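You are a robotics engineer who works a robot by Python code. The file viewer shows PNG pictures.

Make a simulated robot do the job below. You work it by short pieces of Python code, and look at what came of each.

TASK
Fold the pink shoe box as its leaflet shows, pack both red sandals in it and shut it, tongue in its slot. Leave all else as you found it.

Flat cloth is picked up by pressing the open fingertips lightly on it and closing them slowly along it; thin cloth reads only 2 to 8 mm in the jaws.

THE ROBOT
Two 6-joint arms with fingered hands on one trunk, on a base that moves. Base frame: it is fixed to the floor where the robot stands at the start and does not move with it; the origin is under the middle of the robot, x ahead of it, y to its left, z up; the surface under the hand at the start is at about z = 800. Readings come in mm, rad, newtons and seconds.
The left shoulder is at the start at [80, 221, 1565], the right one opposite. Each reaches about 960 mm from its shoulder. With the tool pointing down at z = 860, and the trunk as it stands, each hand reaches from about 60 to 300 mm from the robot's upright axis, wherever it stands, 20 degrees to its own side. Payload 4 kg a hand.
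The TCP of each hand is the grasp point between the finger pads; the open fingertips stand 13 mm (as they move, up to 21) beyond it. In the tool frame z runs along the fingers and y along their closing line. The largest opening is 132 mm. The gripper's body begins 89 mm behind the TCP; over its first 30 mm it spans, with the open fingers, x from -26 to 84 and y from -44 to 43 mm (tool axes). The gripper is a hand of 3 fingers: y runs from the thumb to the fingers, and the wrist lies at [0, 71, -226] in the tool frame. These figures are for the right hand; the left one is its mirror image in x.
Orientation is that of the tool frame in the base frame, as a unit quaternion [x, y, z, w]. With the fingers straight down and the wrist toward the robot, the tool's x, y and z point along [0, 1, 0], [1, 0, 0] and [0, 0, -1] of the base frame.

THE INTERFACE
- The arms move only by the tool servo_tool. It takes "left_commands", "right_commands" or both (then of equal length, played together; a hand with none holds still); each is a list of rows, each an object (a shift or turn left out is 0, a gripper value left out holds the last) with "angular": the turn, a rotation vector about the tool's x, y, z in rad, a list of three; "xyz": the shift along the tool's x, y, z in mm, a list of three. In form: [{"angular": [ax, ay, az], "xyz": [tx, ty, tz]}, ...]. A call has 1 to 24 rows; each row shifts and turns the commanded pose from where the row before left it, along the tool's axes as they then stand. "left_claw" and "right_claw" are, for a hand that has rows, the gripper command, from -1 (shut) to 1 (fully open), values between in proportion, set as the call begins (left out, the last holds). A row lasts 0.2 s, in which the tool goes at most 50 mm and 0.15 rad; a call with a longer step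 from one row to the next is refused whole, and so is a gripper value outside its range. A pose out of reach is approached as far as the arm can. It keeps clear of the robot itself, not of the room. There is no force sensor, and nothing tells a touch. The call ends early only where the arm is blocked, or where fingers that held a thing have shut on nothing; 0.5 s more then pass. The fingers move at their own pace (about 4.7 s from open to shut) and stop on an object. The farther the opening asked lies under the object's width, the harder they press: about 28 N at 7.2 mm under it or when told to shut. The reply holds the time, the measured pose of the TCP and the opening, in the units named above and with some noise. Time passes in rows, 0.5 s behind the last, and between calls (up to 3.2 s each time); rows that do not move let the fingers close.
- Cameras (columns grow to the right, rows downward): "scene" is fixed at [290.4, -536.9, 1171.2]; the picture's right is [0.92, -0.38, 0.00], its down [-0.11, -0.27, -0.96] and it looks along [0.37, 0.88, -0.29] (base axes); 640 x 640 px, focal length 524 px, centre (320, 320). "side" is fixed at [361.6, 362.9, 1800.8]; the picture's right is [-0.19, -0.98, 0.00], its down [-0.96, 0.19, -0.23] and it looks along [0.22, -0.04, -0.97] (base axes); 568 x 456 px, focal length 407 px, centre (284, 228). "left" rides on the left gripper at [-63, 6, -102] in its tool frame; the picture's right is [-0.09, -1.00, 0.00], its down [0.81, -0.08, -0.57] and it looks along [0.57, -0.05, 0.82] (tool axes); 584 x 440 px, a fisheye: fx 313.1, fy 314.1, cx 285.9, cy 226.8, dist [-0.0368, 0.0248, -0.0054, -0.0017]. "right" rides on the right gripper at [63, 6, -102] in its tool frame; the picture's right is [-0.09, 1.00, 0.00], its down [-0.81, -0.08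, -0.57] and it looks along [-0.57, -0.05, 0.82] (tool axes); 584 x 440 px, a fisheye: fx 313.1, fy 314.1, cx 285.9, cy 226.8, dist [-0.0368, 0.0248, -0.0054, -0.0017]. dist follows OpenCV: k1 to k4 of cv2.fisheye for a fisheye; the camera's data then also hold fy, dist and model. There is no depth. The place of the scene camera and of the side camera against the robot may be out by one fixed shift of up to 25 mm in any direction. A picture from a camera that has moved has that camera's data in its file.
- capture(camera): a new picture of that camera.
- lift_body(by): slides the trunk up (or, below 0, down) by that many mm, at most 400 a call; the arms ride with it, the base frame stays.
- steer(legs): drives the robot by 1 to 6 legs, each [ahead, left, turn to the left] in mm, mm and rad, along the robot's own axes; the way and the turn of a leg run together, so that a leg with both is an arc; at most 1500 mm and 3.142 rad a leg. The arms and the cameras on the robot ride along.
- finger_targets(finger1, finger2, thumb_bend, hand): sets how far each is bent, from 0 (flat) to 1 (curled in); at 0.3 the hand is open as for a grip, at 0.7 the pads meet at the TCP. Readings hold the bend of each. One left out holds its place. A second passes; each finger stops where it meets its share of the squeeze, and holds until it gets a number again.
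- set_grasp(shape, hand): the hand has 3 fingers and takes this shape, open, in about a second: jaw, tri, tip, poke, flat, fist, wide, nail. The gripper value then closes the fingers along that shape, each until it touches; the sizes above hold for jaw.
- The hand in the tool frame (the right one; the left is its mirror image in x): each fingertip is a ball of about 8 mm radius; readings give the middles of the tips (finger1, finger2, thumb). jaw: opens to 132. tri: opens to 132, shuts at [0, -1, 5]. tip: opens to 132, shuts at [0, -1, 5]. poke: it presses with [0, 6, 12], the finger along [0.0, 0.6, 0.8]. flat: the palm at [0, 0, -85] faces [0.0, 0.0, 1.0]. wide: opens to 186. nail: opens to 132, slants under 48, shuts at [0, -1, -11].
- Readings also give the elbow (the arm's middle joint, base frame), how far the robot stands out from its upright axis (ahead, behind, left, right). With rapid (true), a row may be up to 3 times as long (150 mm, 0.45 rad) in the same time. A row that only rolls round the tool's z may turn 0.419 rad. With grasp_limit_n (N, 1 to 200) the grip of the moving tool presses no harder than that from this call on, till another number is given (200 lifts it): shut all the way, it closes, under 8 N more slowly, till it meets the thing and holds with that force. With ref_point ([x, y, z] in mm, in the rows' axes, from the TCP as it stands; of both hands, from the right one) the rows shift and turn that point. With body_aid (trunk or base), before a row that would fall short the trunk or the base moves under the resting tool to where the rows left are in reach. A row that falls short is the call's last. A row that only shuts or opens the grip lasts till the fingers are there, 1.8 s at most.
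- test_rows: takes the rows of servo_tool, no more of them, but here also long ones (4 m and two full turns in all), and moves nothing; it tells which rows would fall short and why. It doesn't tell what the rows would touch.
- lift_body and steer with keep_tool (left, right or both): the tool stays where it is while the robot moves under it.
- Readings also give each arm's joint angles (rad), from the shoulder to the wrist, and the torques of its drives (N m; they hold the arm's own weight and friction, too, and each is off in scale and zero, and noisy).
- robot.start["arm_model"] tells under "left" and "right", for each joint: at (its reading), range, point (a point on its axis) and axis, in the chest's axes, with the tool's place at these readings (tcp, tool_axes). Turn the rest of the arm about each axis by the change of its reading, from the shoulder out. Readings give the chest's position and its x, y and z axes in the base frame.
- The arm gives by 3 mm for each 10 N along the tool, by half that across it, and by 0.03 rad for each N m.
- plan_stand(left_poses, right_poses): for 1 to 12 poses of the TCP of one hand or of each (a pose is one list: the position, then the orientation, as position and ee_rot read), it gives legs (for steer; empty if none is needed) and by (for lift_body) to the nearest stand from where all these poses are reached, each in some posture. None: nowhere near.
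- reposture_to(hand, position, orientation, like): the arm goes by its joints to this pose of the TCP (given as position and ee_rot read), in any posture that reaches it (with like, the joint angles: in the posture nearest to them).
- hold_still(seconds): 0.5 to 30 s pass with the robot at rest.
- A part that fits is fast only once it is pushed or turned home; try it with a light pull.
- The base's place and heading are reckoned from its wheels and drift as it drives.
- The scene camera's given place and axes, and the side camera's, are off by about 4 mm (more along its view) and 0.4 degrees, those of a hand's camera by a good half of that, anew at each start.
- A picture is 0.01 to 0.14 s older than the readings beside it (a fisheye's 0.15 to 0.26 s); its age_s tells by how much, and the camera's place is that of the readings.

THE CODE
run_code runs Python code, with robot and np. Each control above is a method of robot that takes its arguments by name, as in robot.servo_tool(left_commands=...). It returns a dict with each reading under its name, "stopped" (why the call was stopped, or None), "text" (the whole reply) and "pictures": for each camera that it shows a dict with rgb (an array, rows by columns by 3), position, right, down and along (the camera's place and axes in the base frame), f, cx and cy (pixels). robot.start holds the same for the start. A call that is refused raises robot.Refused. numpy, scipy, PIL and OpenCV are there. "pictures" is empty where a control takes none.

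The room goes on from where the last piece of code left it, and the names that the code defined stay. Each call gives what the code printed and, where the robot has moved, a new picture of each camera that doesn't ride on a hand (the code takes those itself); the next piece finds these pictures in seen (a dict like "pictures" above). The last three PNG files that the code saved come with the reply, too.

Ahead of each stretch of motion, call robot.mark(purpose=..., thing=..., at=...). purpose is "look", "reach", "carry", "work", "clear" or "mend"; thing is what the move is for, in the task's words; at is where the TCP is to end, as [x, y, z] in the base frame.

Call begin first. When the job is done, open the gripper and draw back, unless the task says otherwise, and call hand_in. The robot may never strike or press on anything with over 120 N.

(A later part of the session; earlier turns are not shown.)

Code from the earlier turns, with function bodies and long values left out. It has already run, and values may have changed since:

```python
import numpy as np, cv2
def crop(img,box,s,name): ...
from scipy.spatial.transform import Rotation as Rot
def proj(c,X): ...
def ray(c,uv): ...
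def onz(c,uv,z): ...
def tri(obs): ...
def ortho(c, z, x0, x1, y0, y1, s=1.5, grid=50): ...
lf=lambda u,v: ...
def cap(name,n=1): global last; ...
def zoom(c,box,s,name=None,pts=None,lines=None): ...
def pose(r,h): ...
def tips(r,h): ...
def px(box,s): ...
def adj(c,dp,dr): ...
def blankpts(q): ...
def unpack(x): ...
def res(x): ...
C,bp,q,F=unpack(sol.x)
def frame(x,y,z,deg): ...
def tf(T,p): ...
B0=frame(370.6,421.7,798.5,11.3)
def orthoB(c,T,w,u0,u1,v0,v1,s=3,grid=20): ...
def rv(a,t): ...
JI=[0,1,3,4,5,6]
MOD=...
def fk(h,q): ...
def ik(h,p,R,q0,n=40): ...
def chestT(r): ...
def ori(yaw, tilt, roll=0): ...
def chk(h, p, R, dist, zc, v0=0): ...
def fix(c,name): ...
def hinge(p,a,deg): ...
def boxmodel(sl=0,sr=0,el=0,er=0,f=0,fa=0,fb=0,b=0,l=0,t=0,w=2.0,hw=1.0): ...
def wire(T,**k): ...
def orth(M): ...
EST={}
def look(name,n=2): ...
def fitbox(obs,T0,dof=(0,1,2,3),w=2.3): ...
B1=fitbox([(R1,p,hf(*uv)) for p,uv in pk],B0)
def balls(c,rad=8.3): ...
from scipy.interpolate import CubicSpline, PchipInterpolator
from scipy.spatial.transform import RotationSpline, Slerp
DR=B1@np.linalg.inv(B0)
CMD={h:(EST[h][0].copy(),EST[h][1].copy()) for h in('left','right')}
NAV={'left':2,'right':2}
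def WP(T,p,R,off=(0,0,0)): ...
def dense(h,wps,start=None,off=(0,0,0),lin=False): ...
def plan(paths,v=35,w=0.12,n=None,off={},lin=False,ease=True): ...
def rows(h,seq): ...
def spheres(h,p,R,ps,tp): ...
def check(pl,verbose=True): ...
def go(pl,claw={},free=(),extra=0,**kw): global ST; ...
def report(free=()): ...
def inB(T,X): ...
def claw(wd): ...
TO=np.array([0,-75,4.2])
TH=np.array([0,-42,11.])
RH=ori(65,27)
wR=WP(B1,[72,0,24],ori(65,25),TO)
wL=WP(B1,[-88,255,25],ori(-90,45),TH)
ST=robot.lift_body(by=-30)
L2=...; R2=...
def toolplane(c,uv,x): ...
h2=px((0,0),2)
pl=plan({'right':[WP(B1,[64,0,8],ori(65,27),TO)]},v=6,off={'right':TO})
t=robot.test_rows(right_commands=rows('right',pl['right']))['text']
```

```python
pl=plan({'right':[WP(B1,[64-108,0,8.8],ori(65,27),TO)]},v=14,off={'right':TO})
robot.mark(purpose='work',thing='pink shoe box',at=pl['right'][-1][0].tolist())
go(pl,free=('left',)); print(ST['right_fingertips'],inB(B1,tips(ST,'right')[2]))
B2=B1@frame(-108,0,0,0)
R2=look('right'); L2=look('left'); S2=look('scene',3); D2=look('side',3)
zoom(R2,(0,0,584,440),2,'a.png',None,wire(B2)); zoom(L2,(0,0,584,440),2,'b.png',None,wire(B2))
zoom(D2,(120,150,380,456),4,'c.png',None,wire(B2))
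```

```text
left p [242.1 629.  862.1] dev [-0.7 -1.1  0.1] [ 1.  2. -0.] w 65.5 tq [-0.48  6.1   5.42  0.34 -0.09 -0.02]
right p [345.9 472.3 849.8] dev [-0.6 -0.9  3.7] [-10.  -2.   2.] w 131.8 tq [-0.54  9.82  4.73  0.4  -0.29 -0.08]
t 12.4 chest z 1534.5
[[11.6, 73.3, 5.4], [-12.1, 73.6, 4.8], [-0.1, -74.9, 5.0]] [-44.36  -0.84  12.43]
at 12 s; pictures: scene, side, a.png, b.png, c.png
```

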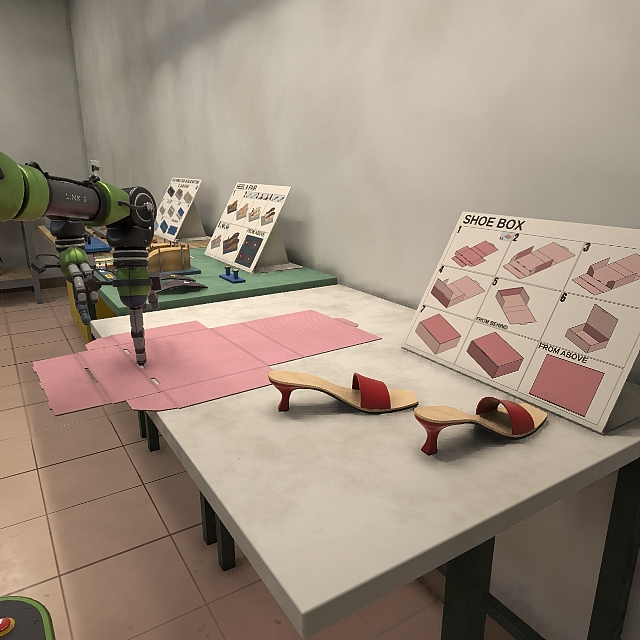

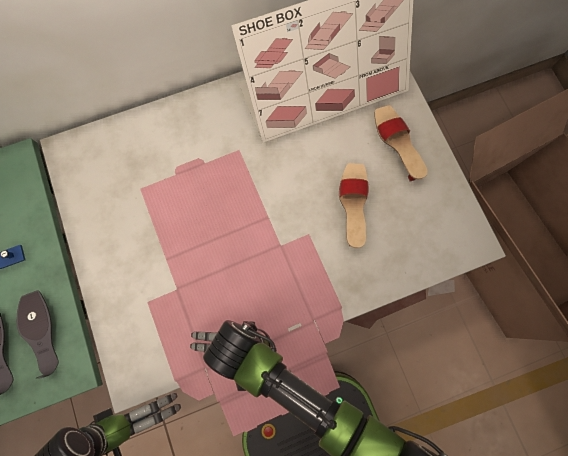

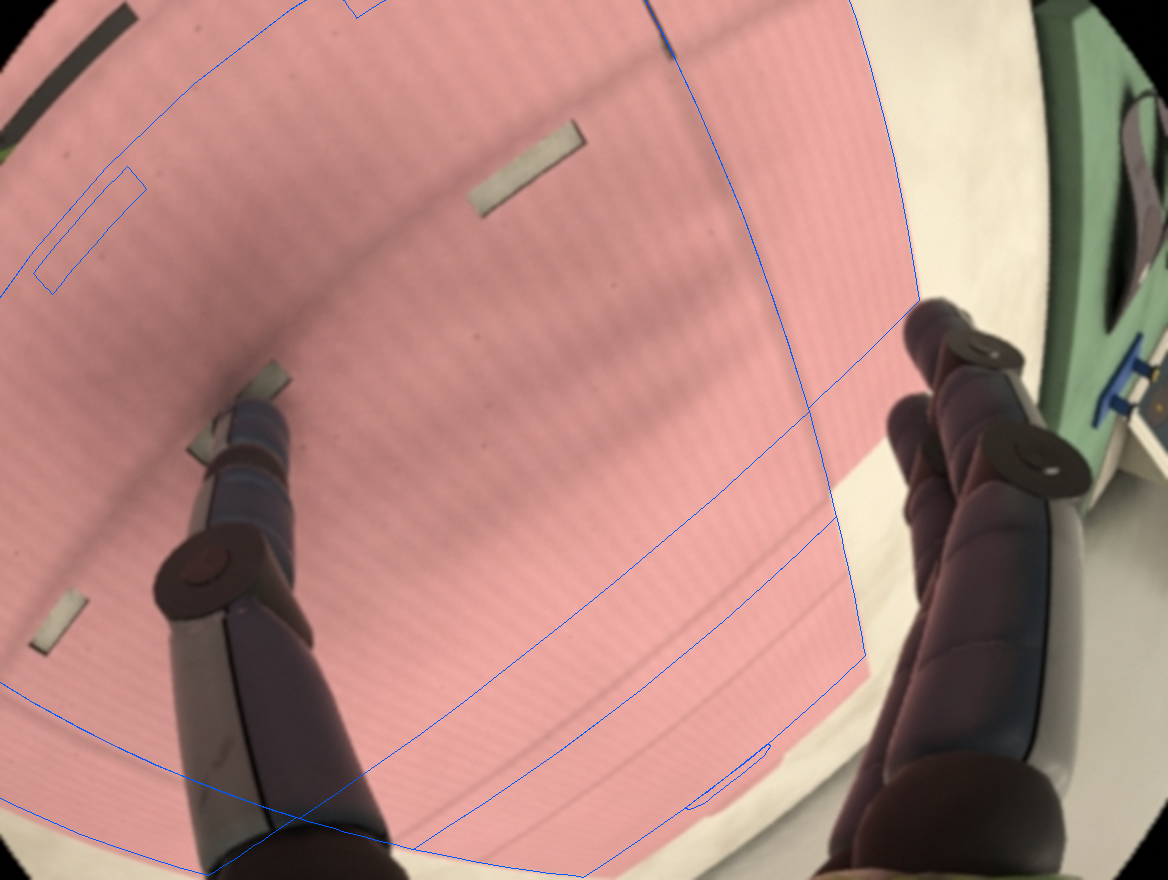

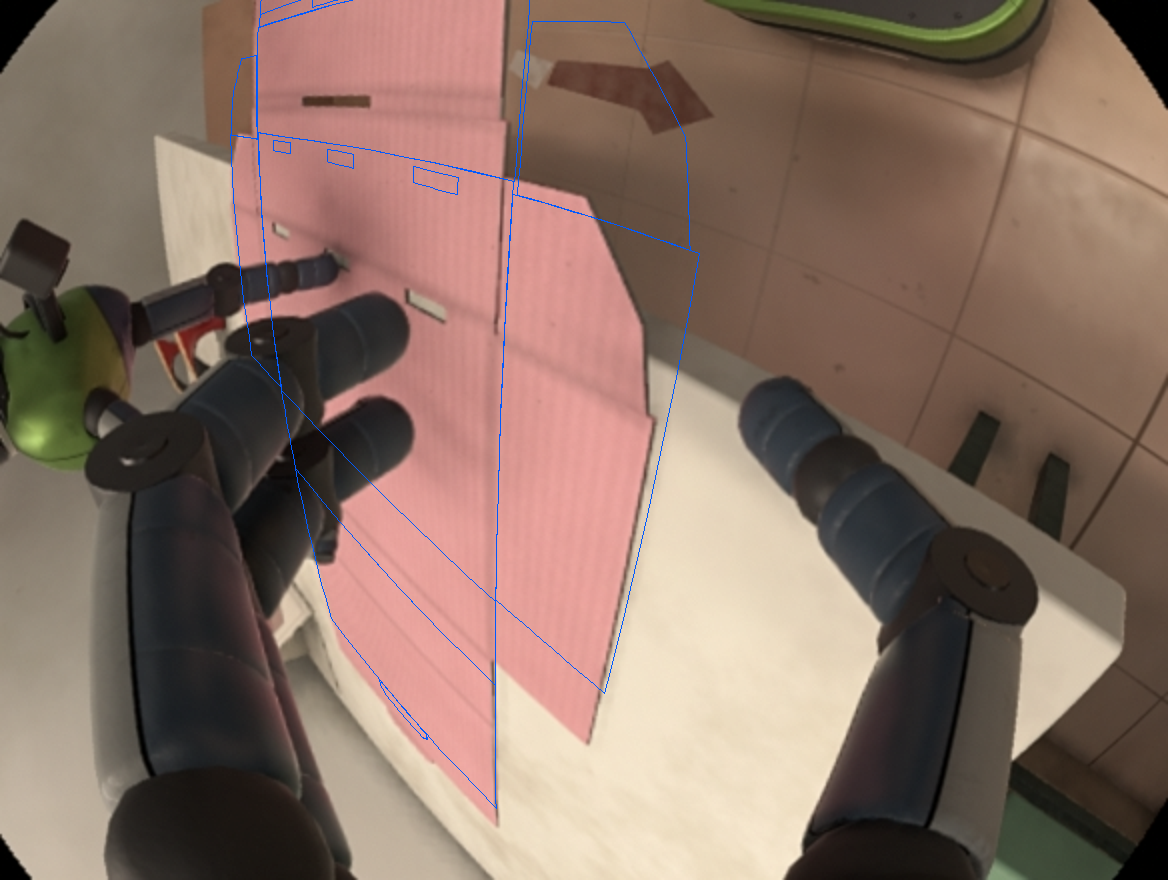

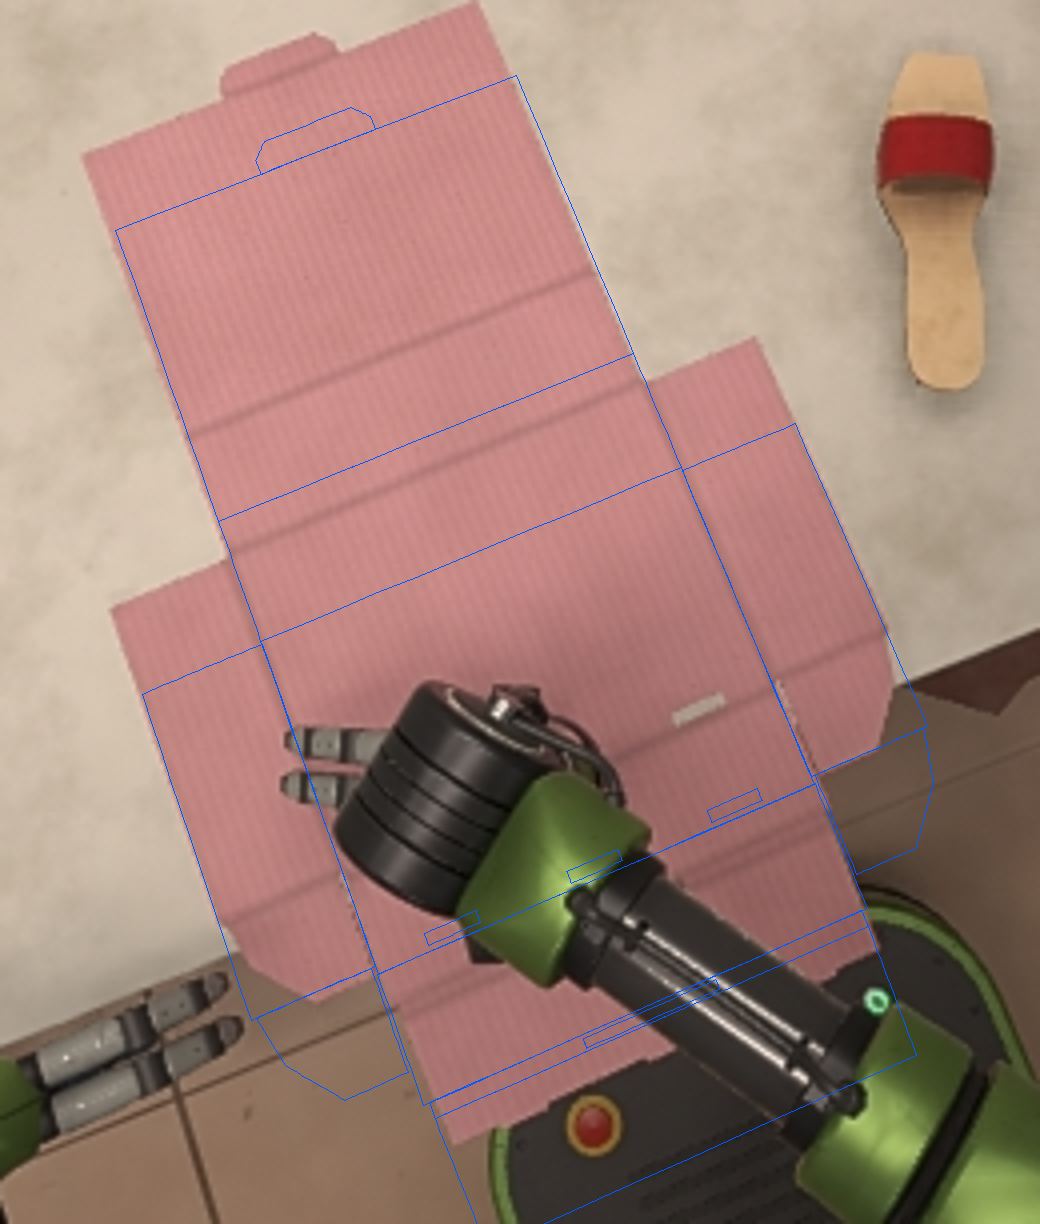

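```python
pl=plan({'right':[WP(B1,[-70,0,9.3],ori(65,27),TO),WP(B1,[-100,0,9.8],ori(65,27),TO)]},v=11,off={'right':TO})
robot.mark(purpose='work',thing='pink shoe box',at=pl['right'][-1][0].tolist())
go(pl,free=('left',)); print(ST['right_fingertips'],inB(B1,tips(ST,'right')[2]))
B2=B1@frame(-103,0,0,0)
R2=look('right'); L2=look('left'); S2=look('scene',3); D2=look('side',3)
zoom(R2,(0,0,584,440),2,'a.png',None,wire(B2)); zoom(L2,(0,0,584,440),2,'b.png',None,wire(B2))
zoom(S2,(0,270,400,440),4,'c.png',None,wire(B2))
```

```text
left p [242.1 629.  862.1] dev [-0.6 -0.9  0.1] [ 1.  1. -0.] w 65.5 tq [-0.11  6.65  5.17  0.31 -0.12 -0.01]
right p [290.9 461.4 849.5] dev [-0.6 -1.2  2.4] [-6. -0.  1.] w 131.8 tq [-0.67  9.33  4.68  0.25 -0.28  0.  ]
t 14.4 chest z 1534.5
[[11.6, 73.3, 5.4], [-12.1, 73.6, 4.8], [-0.1, -74.9, 5.0]] [-100.55   -0.97   11.9 ]
at 14 s; pictures: scene, side, a.png, b.png, c.png
```

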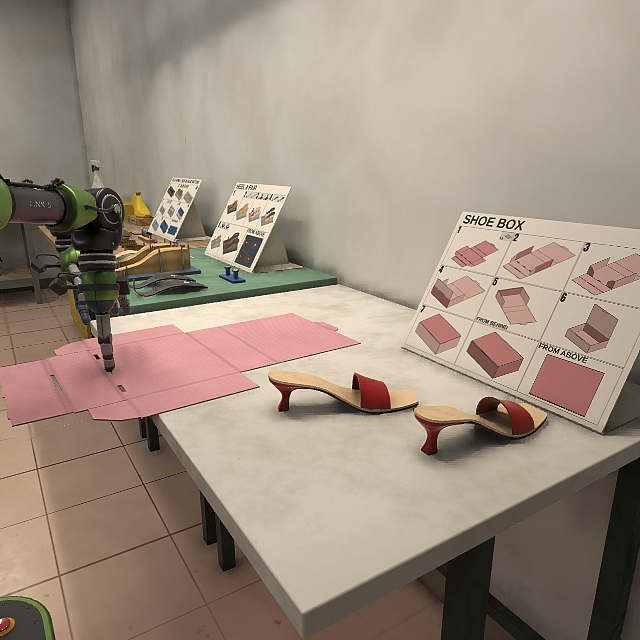

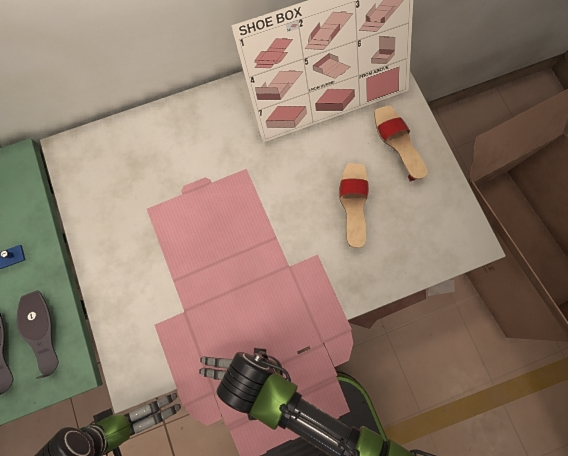

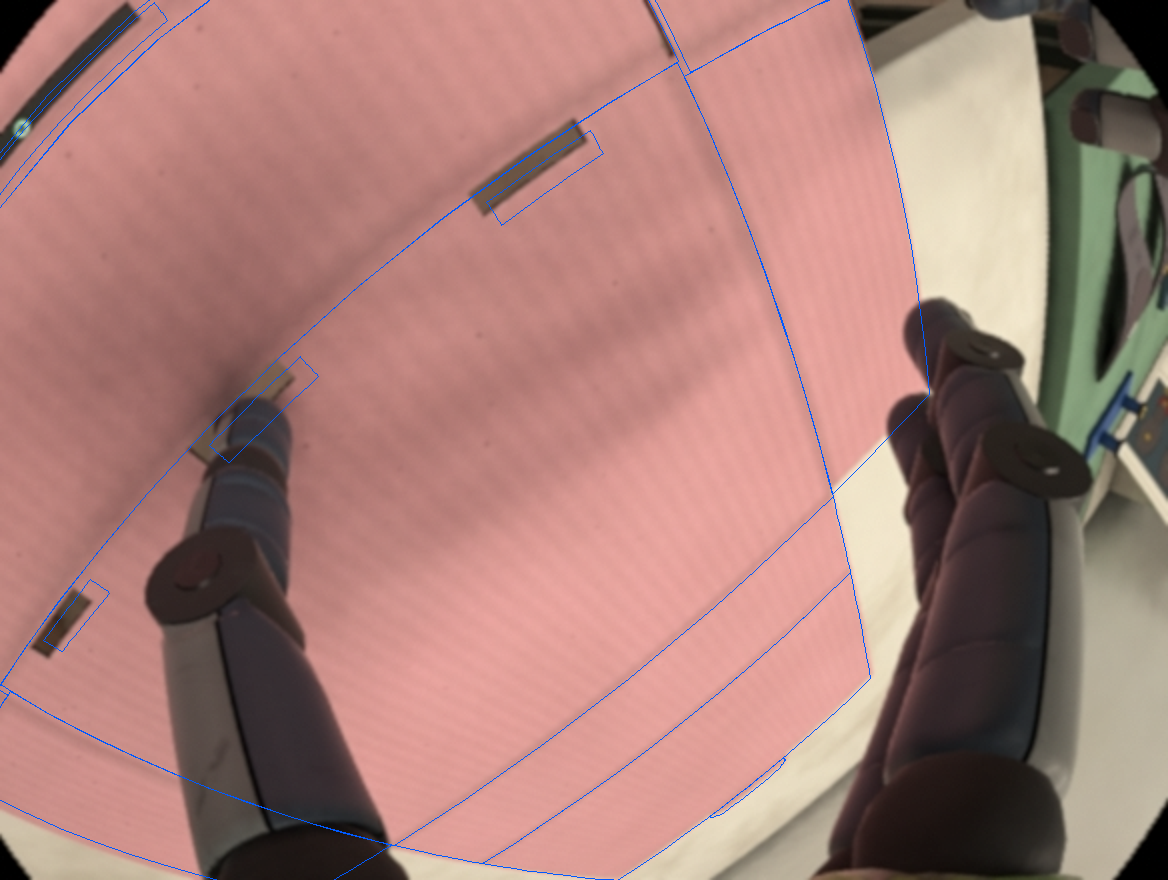

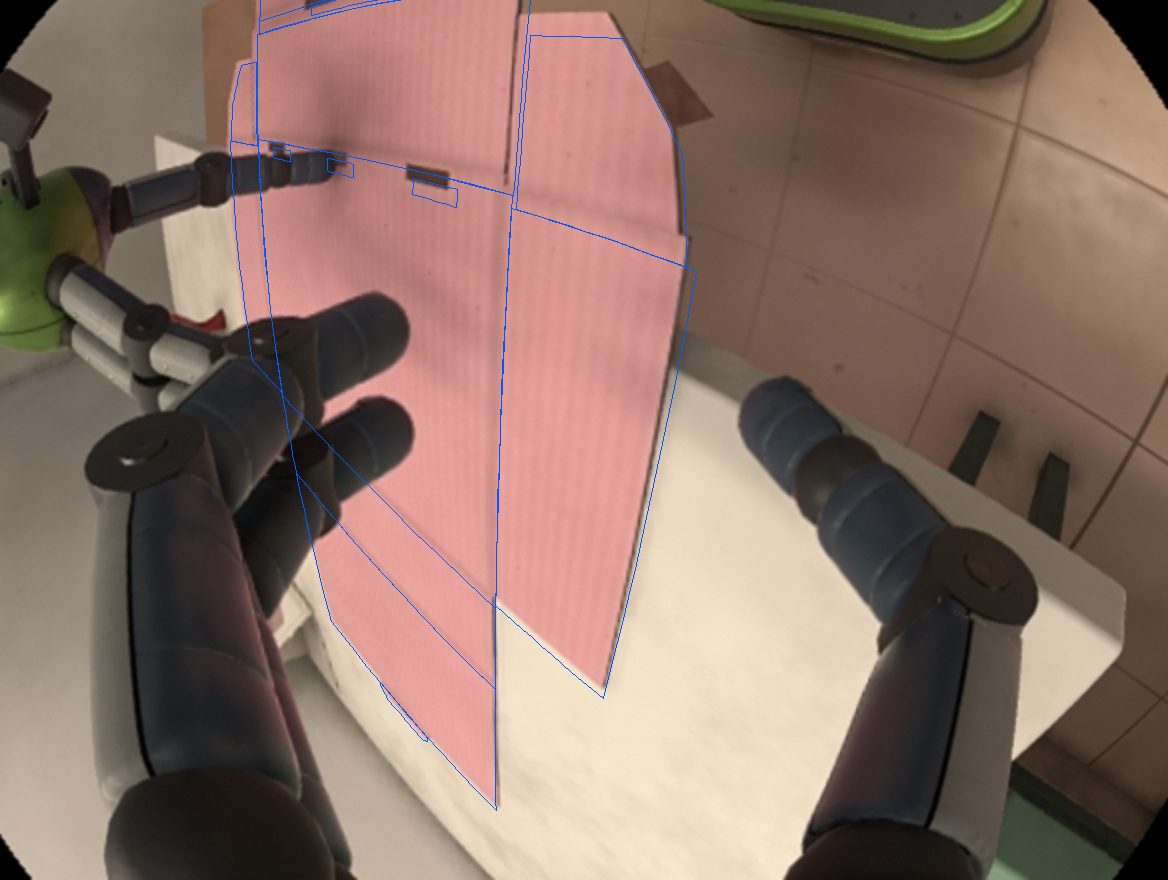

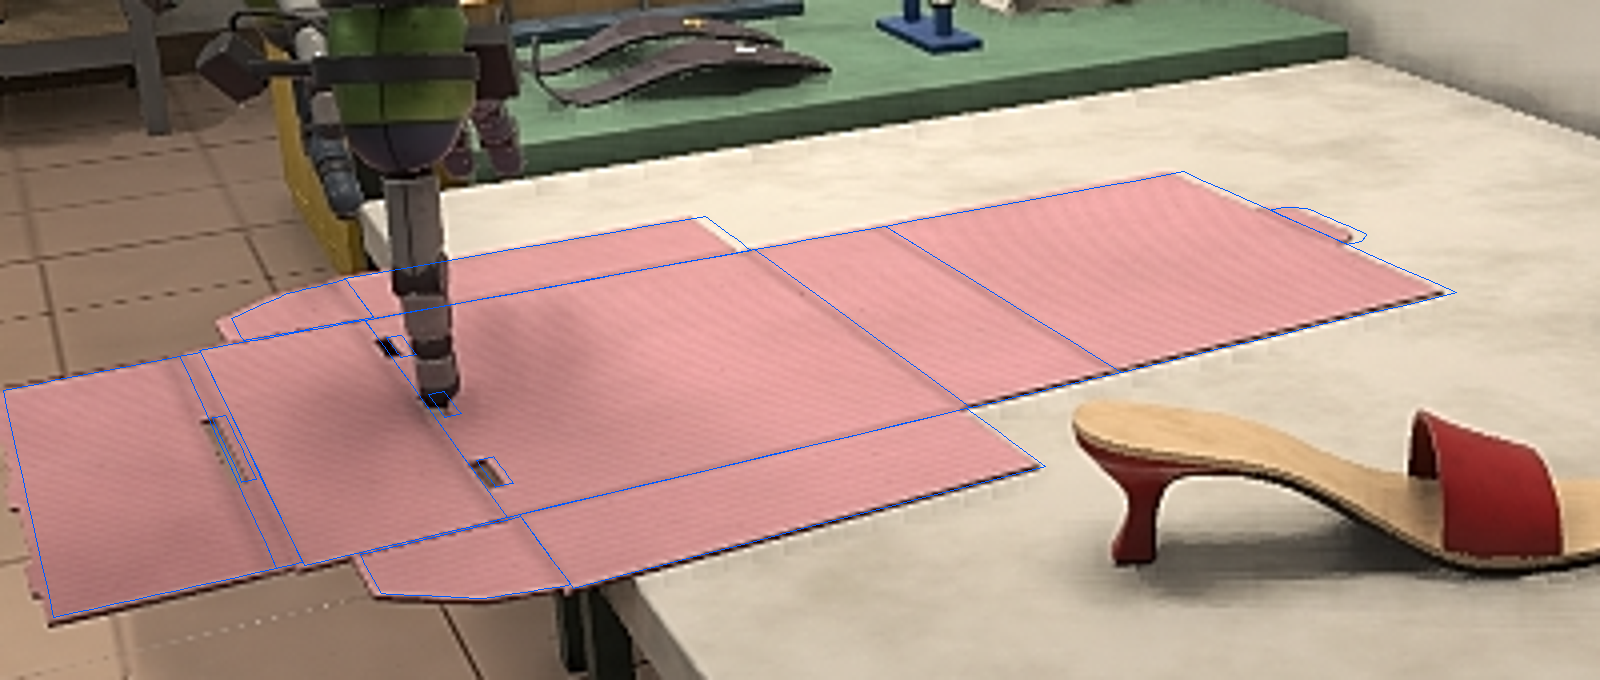

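```python
s4=px((0,270),4)
ob=[(R2,(3.5,88.5),h2(527,166)),(R2,(3.5,-88.5),h2(60,622)),(R2,(1,138),h2(674,58)),(L2,(1,212),h2(686,236)),(L2,(197,212),h2(601,686)),(L2,(-59,177),h2(609,13)),(L2,(3.5,88.5),h2(428,176)),(S2,(197,-212),s4(1036,463)),(S2,(476,-136.5),s4(1443,291)),(S2,(-161,-130.5),s4(49,622)),(S2,(197,212),s4(690,215))]
B2=fitbox(ob,B2,w=2); B2[2,3]=800
TE=inB(B2,tf(DR,F[:2])); print(TE)
def edge_u(v): return np.interp(v,TE[::-1,1],TE[::-1,0])
print(edge_u(212),edge_u(0),edge_u(-212))
TH=np.array([0,-42.2,3.7])
def sidept(s,th,u,rho=64,o=9.5):
    a=np.radians(th); return [u,s*(136.5+rho*np.cos(a)+o*np.sin(a)),1+rho*np.sin(a)-o*np.cos(a)]
HR=ori(45,27); OL=ori(-90,45)
pl=plan({'right':[WP(B2,[18,-4,26],ori(63,27),TO),WP(B2,[88,-38,28],ori(47,27),TO),WP(B2,[95,-40,8],HR,TO)],
         'left':[WP(B2,[19,234,-10],OL,TH),WP(B2,[19,214,-19],OL,TH),WP(B2,[19,203,-19],OL,TH)]},v=18,off={'right':TO,'left':TH})
check(pl)
sv=dict(CMD)
for h in pl: CMD[h]=pl[h][-1]
pl2=plan({'left':[WP(B2,sidept(1,t,19),OL,TH) for t in range(0,131,10)]},v=14,off={'left':TH}); check(pl2)
CMD.update(sv)
robot.mark(purpose='reach',thing='left side wall of the shoe box',at=pl['left'][-1][0].tolist())
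go(pl,free=('left',)); print(inB(B2,tips(ST,'right')[2]),inB(B2,tips(ST,'left')[2]))
R2=look('right'); L2=look('left')
zoom(R2,(0,0,584,440),2,'a.png',None,wire(B2)); zoom(L2,(0,0,584,440),2,'b.png',None,wire(B2))
```

```text
[268.7  394.71 801.32  11.78] res [-0.6 -0.8  0.1  0.2 -0.9 -0.3  0.2  1.6  0.6  2.5  0.  -0.2 -1.1  0.2  1.6  0.1  1.1 -0.6 -0.8 -0.1  0.4  0.3]
[[  48.31  362.15   -0.9 ]
 [   8.18 -636.64   -2.31]]
42.27985300950612 33.760419745511314 25.240986481516508
left n 10 margin [1.46 1.1  1.12 2.77 0.56 1.03] err 0.000 dq 0.03 end [ 0.25 -0.05  1.33  0.09 -1.3  -1.82]
right n 10 margin [1.2  1.3  0.99 2.76 0.34 2.53] err 0.000 dq 0.06 end [-0.48  0.32  1.03 -0.07 -1.56 -0.33]
arm-arm clearance 63 at row 0 (np.int64(10), np.int64(6))
left n 13 margin [1.62 1.02 0.9  2.77 0.47 1.19] err 0.000 dq 0.16 end [-0.05 -0.13  1.63  0.09 -1.5  -1.5 ]
arm-arm clearance 16 at row 12 (np.int64(11), np.int64(1))
left p [252.1 570.1 815. ] dev [ 0.7 -0.6  1.5] [ 4.  0. -2.] w 65.5 tq [-1.11  6.22  4.81  0.43  0.05  0.04]
right p [404.4 429.6 848.5] dev [-1.   0.3  2.7] [-5.  5.  1.] w 130.9 tq [-0.13 11.13  4.01 -0.06 -0.1   0.08]
t 16.9 chest z 1535.4
[ 93.79 -40.73  10.82] [ 19.61 202.43 -17.35]
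at 17 s; pictures: scene, side, a.png, b.png
```

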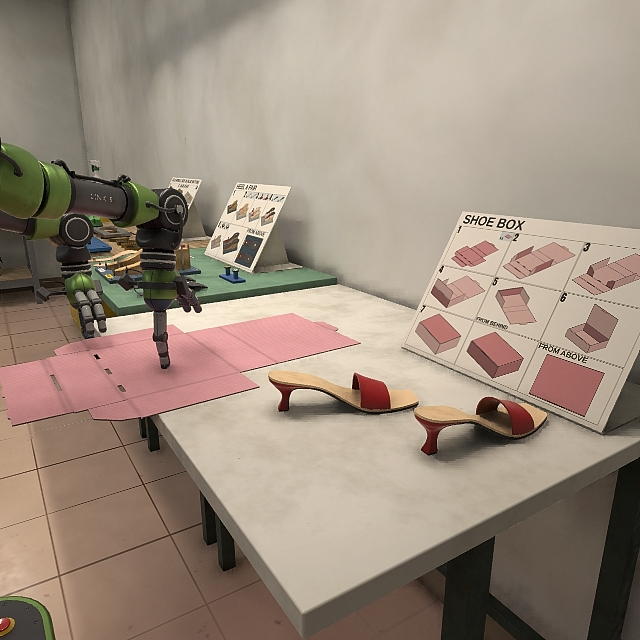

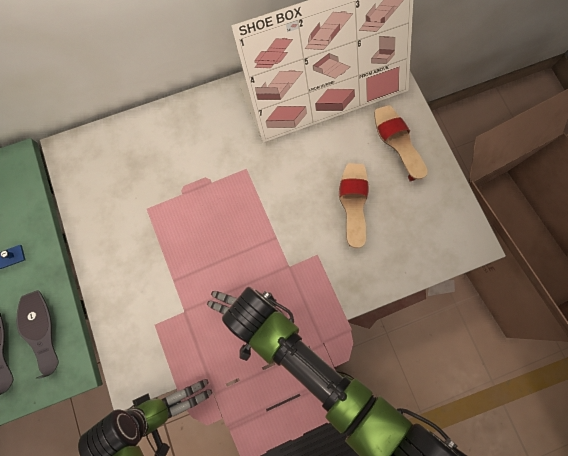

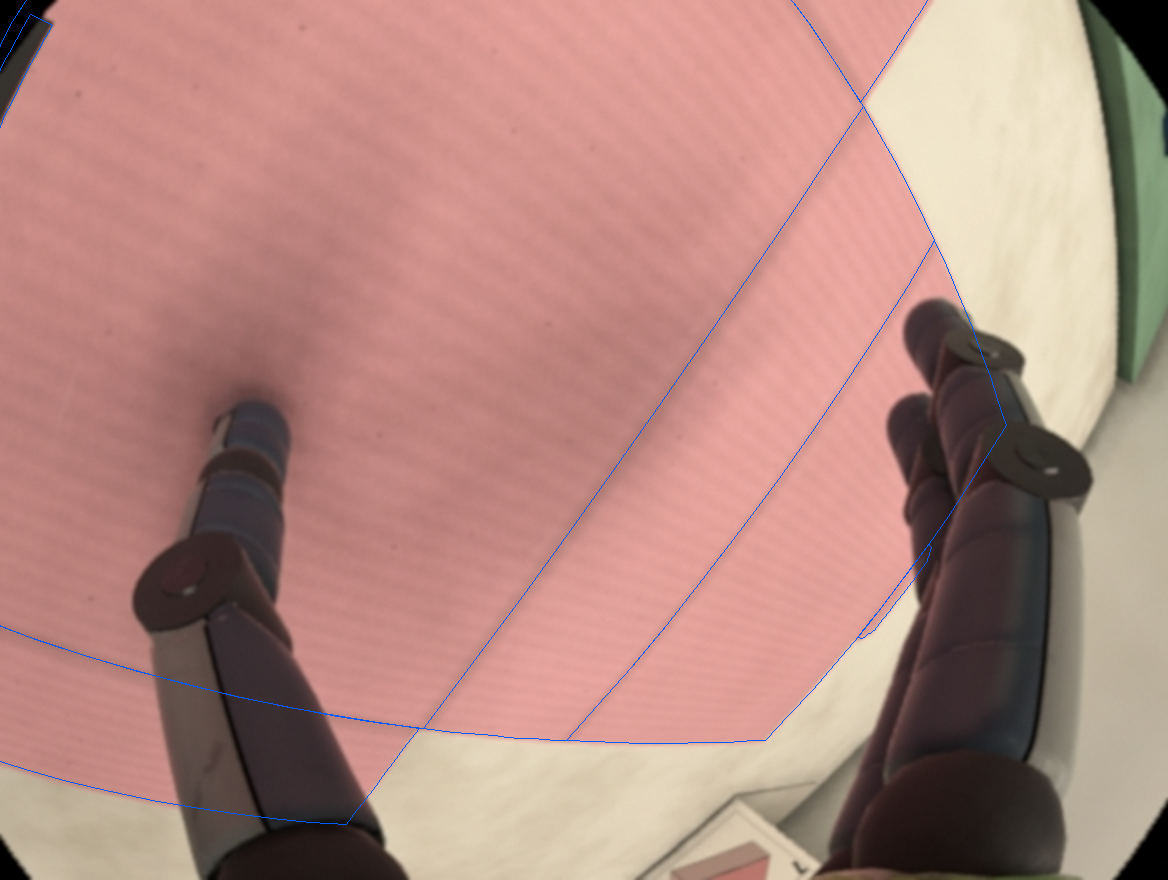

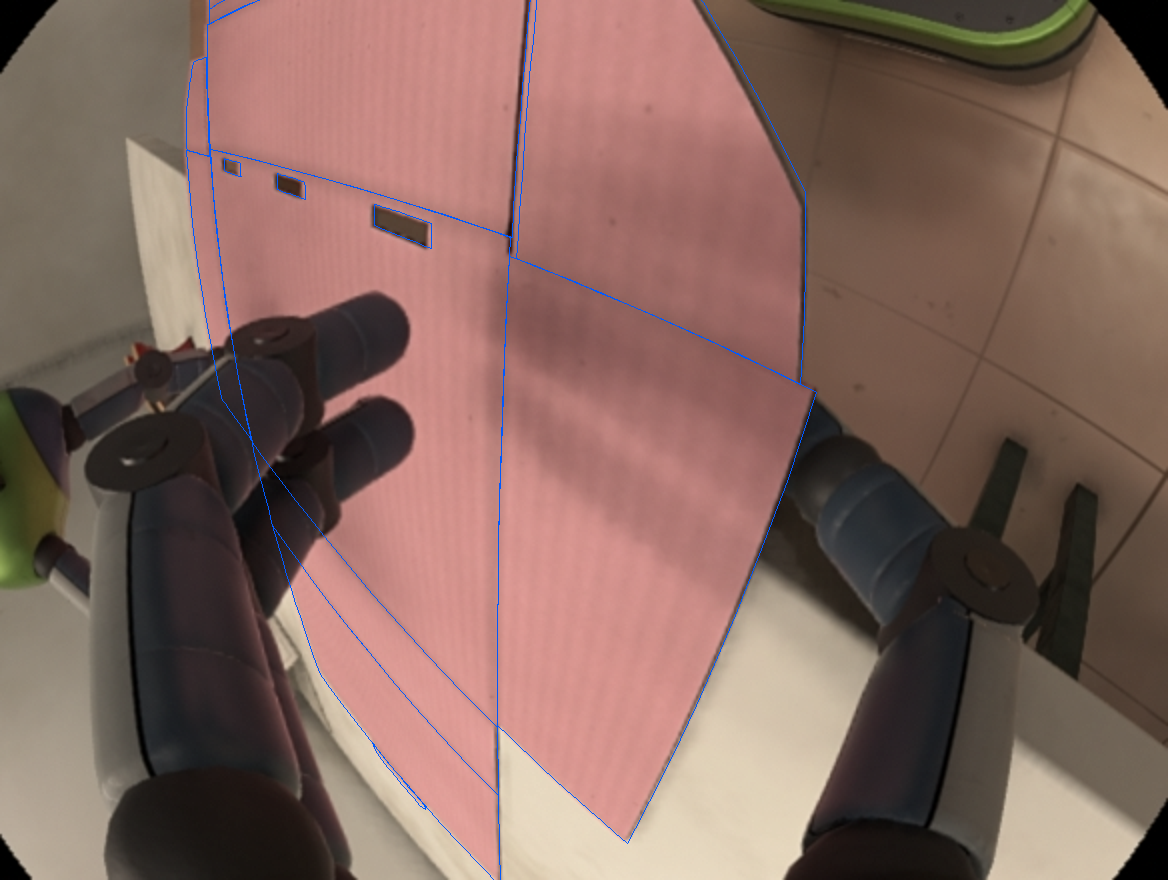

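```python
pl=plan({'left':[WP(B2,sidept(1,t,19+max(0,t-30)*0.05,rho=63),OL,TH) for t in list(range(0,101,10))+[112]]},v=14,off={'left':TH})
robot.mark(purpose='work',thing='left side wall of the shoe box',at=pl['left'][-1][0].tolist())
go(pl); print(inB(B2,tips(ST,'right')[2]),inB(B2,tips(ST,'left')[2]))
def show(T,cams='LRS',box=(0,230,400,440),dbox=(120,150,380,456),**k):
    global R2,L2,S2,D2
    W=wire(T,**k) if T is not None else None
    for ch,f in zip(cams,('a.png','b.png','c.png')):
        if ch=='L': L2=look('left'); zoom(L2,(0,0,584,440),2,f,None,W)
        if ch=='R': R2=look('right'); zoom(R2,(0,0,584,440),2,f,None,W)
        if ch=='S': S2=look('scene',3); zoom(S2,box,4,f,None,W)
        if ch=='D': D2=look('side',3); zoom(D2,dbox,4,f,None,W)
show(B2,'LDS',sl=112)
```

```text
left p [271.9 492.9 896.7] dev [-0.1  1.   1.3] [ 6.  0. -2.] w 64.4 tq [-1.01  5.63  5.25  0.94  0.15  0.1 ]
right p [404.9 429.5 848.4] dev [-0.5  0.2  2.6] [-10.   6.   3.] w 132.2 tq [ 0.68 10.48  4.1   0.03  0.1   0.07]
t 19.6 chest z 1535.3
[ 94.24 -41.2   11.08] [ 23.24 122.02  64.68]
at 20 s; pictures: scene, side, a.png, b.png, c.png
```

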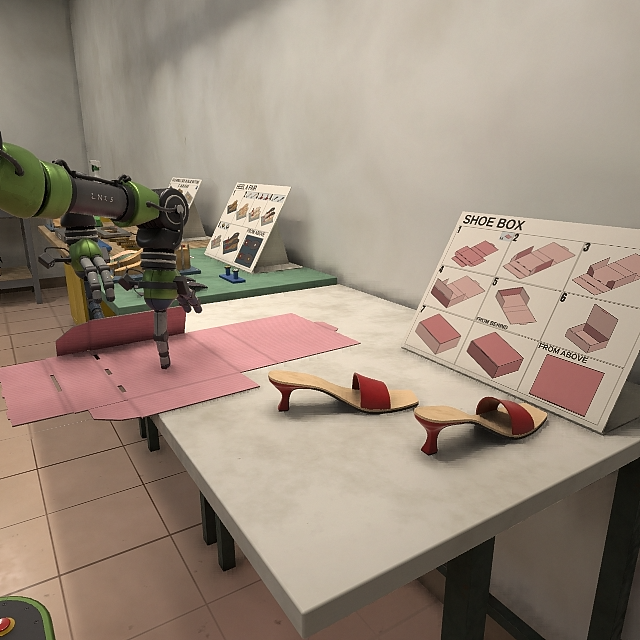

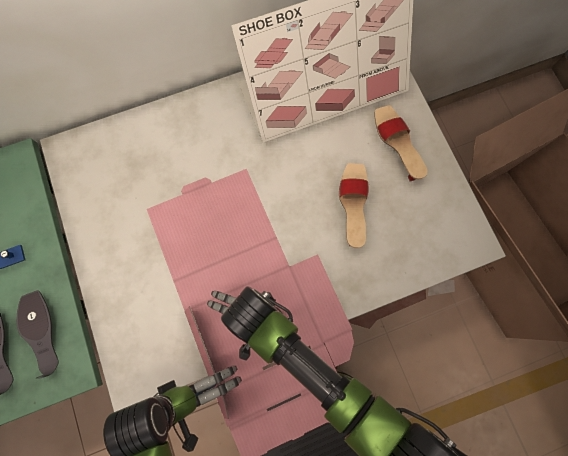

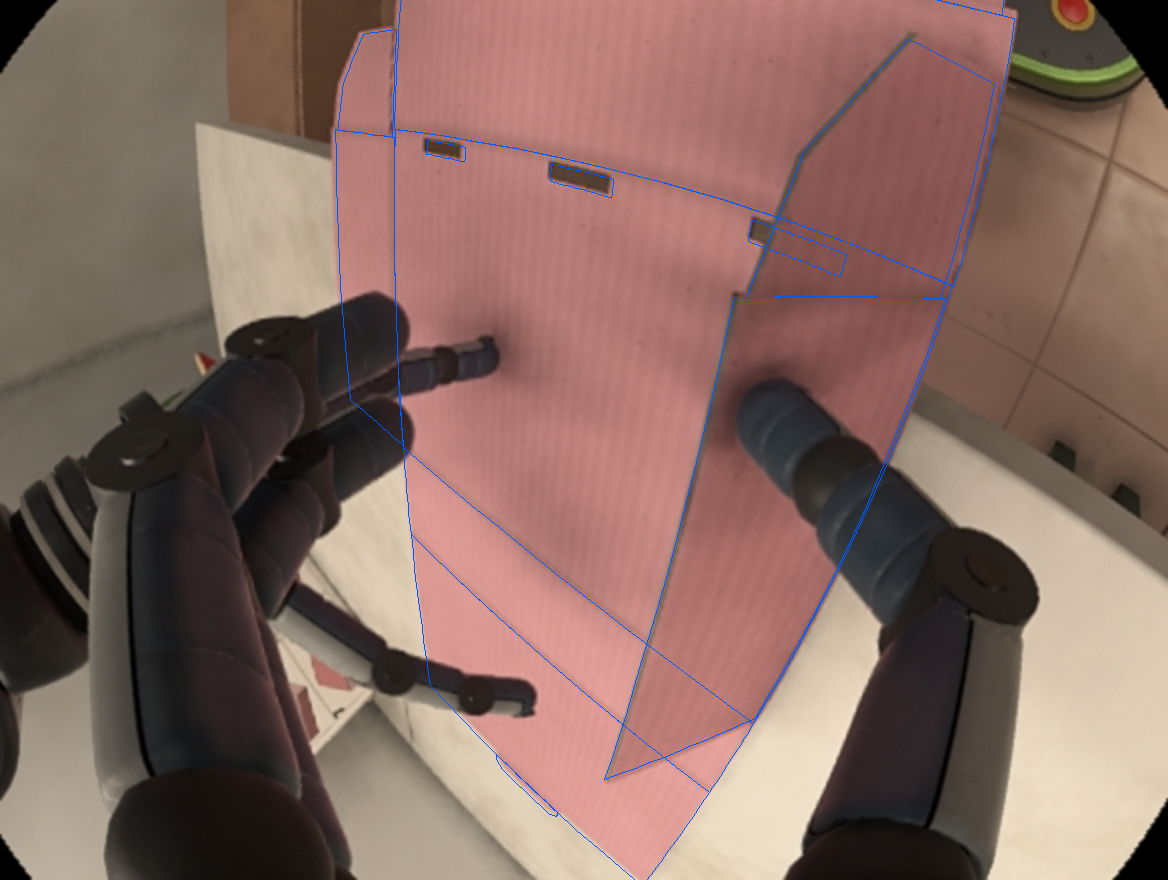

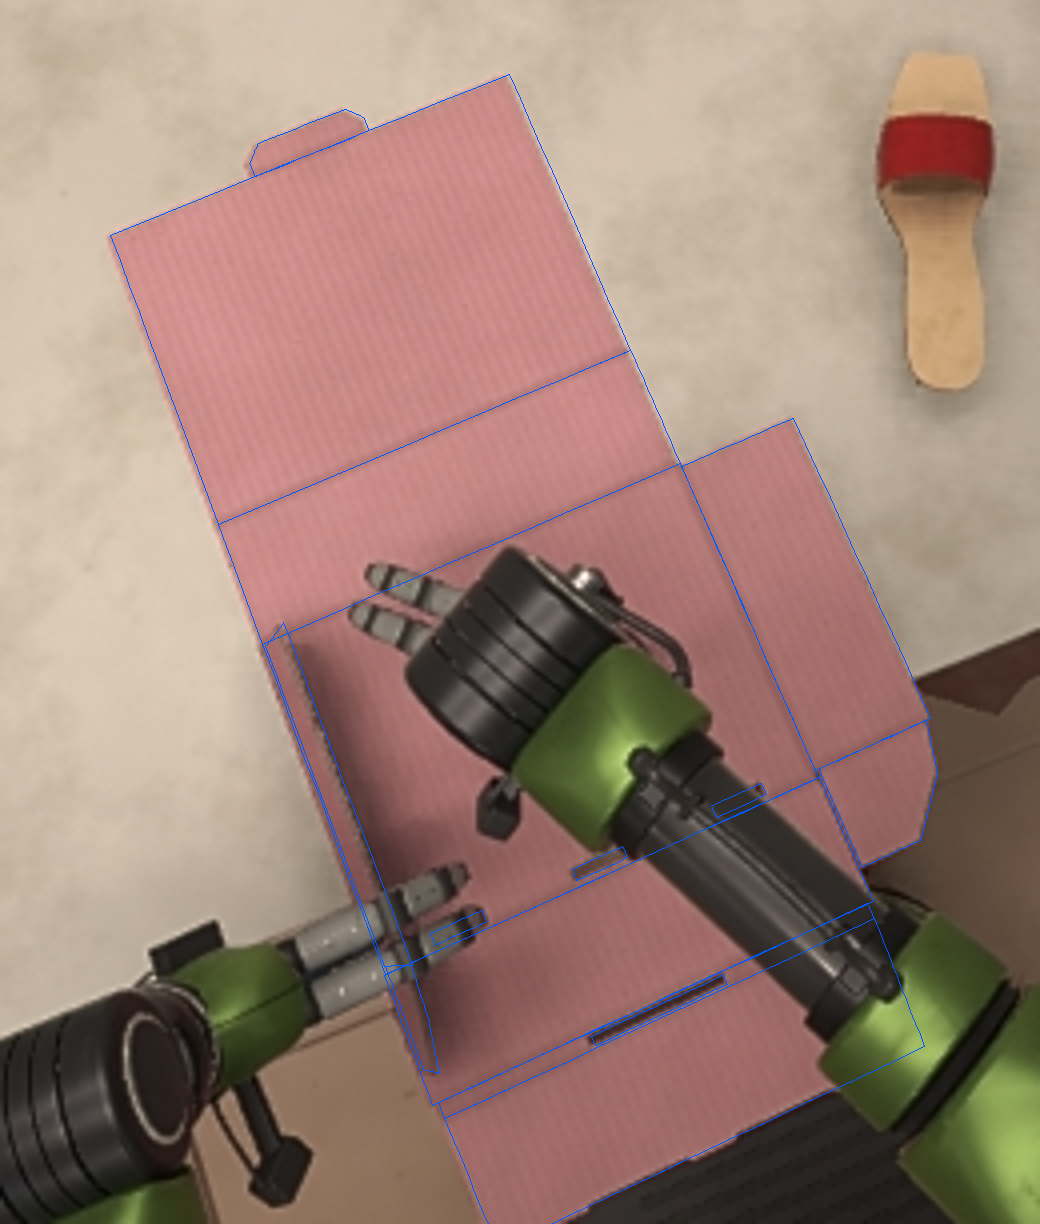

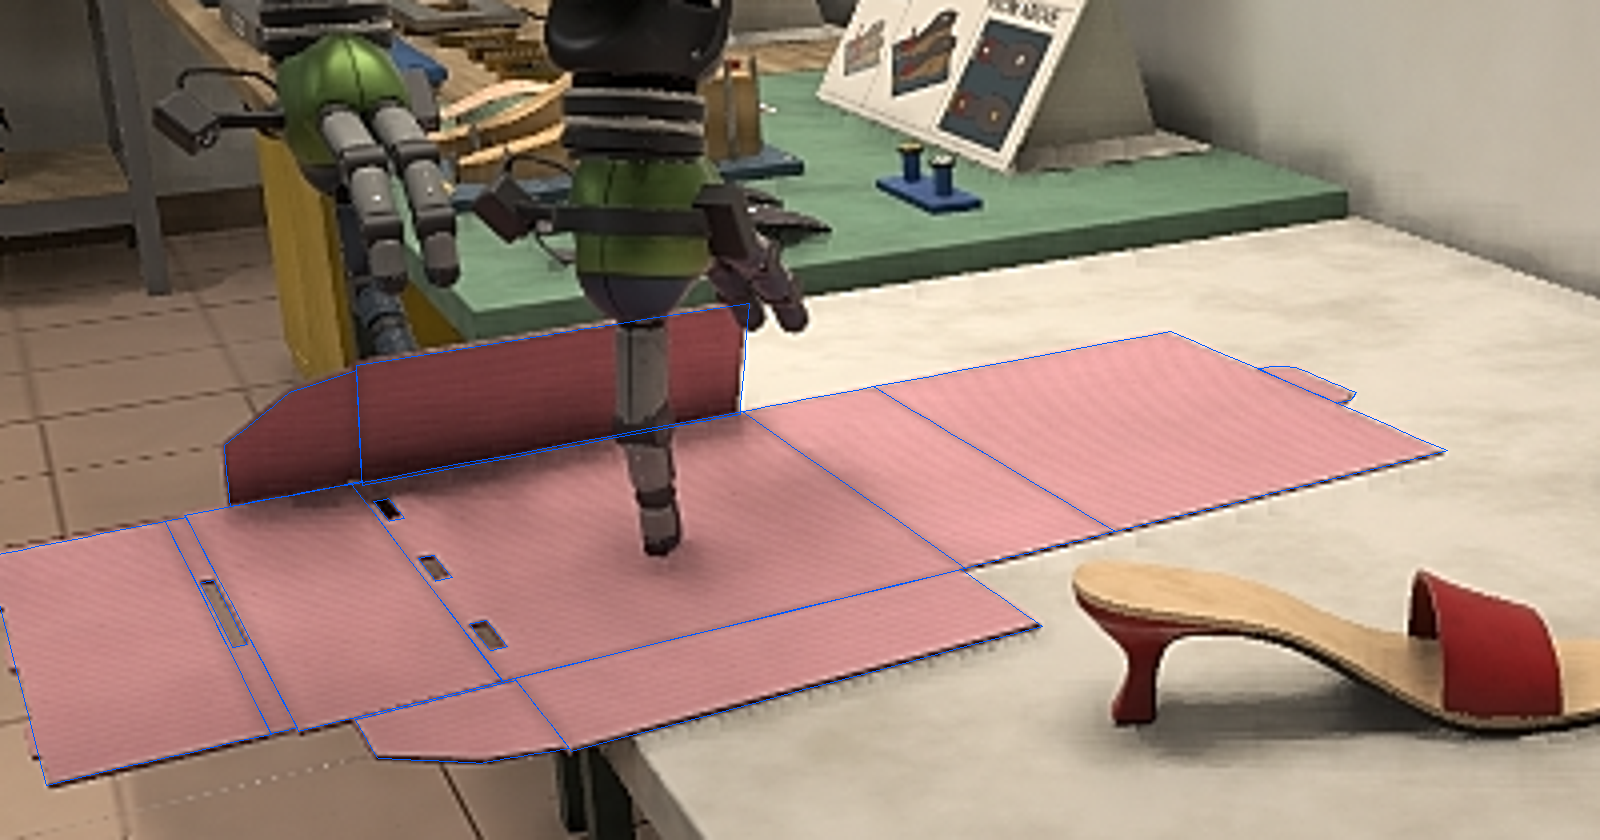

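```python
pl=plan({'left':[WP(B2,sidept(1,t,u,rho=r),OL,TH) for t,u,r in((98,24,65),(84,27,69),(74,32,73))]},v=16,off={'left':TH})
robot.mark(purpose='clear',thing='left side wall of the shoe box',at=pl['left'][-1][0].tolist())
go(pl); show(B2,'LR',sl=85)
```

```text
left p [271.8 536.2 901.3] dev [ 0.1 -0.7  0.3] [ 4. -2. -1.] w 65.9 tq [-1.08  5.87  5.7   0.35  0.02  0.06]
right p [404.7 429.1 848. ] dev [-0.7 -0.2  2.2] [-10.   8.   4.] w 130.9 tq [-0.75 11.23  4.72  0.08  0.32  0.03]
t 21.3 chest z 1535.2
at 21 s; pictures: scene, side, a.png, b.png
```

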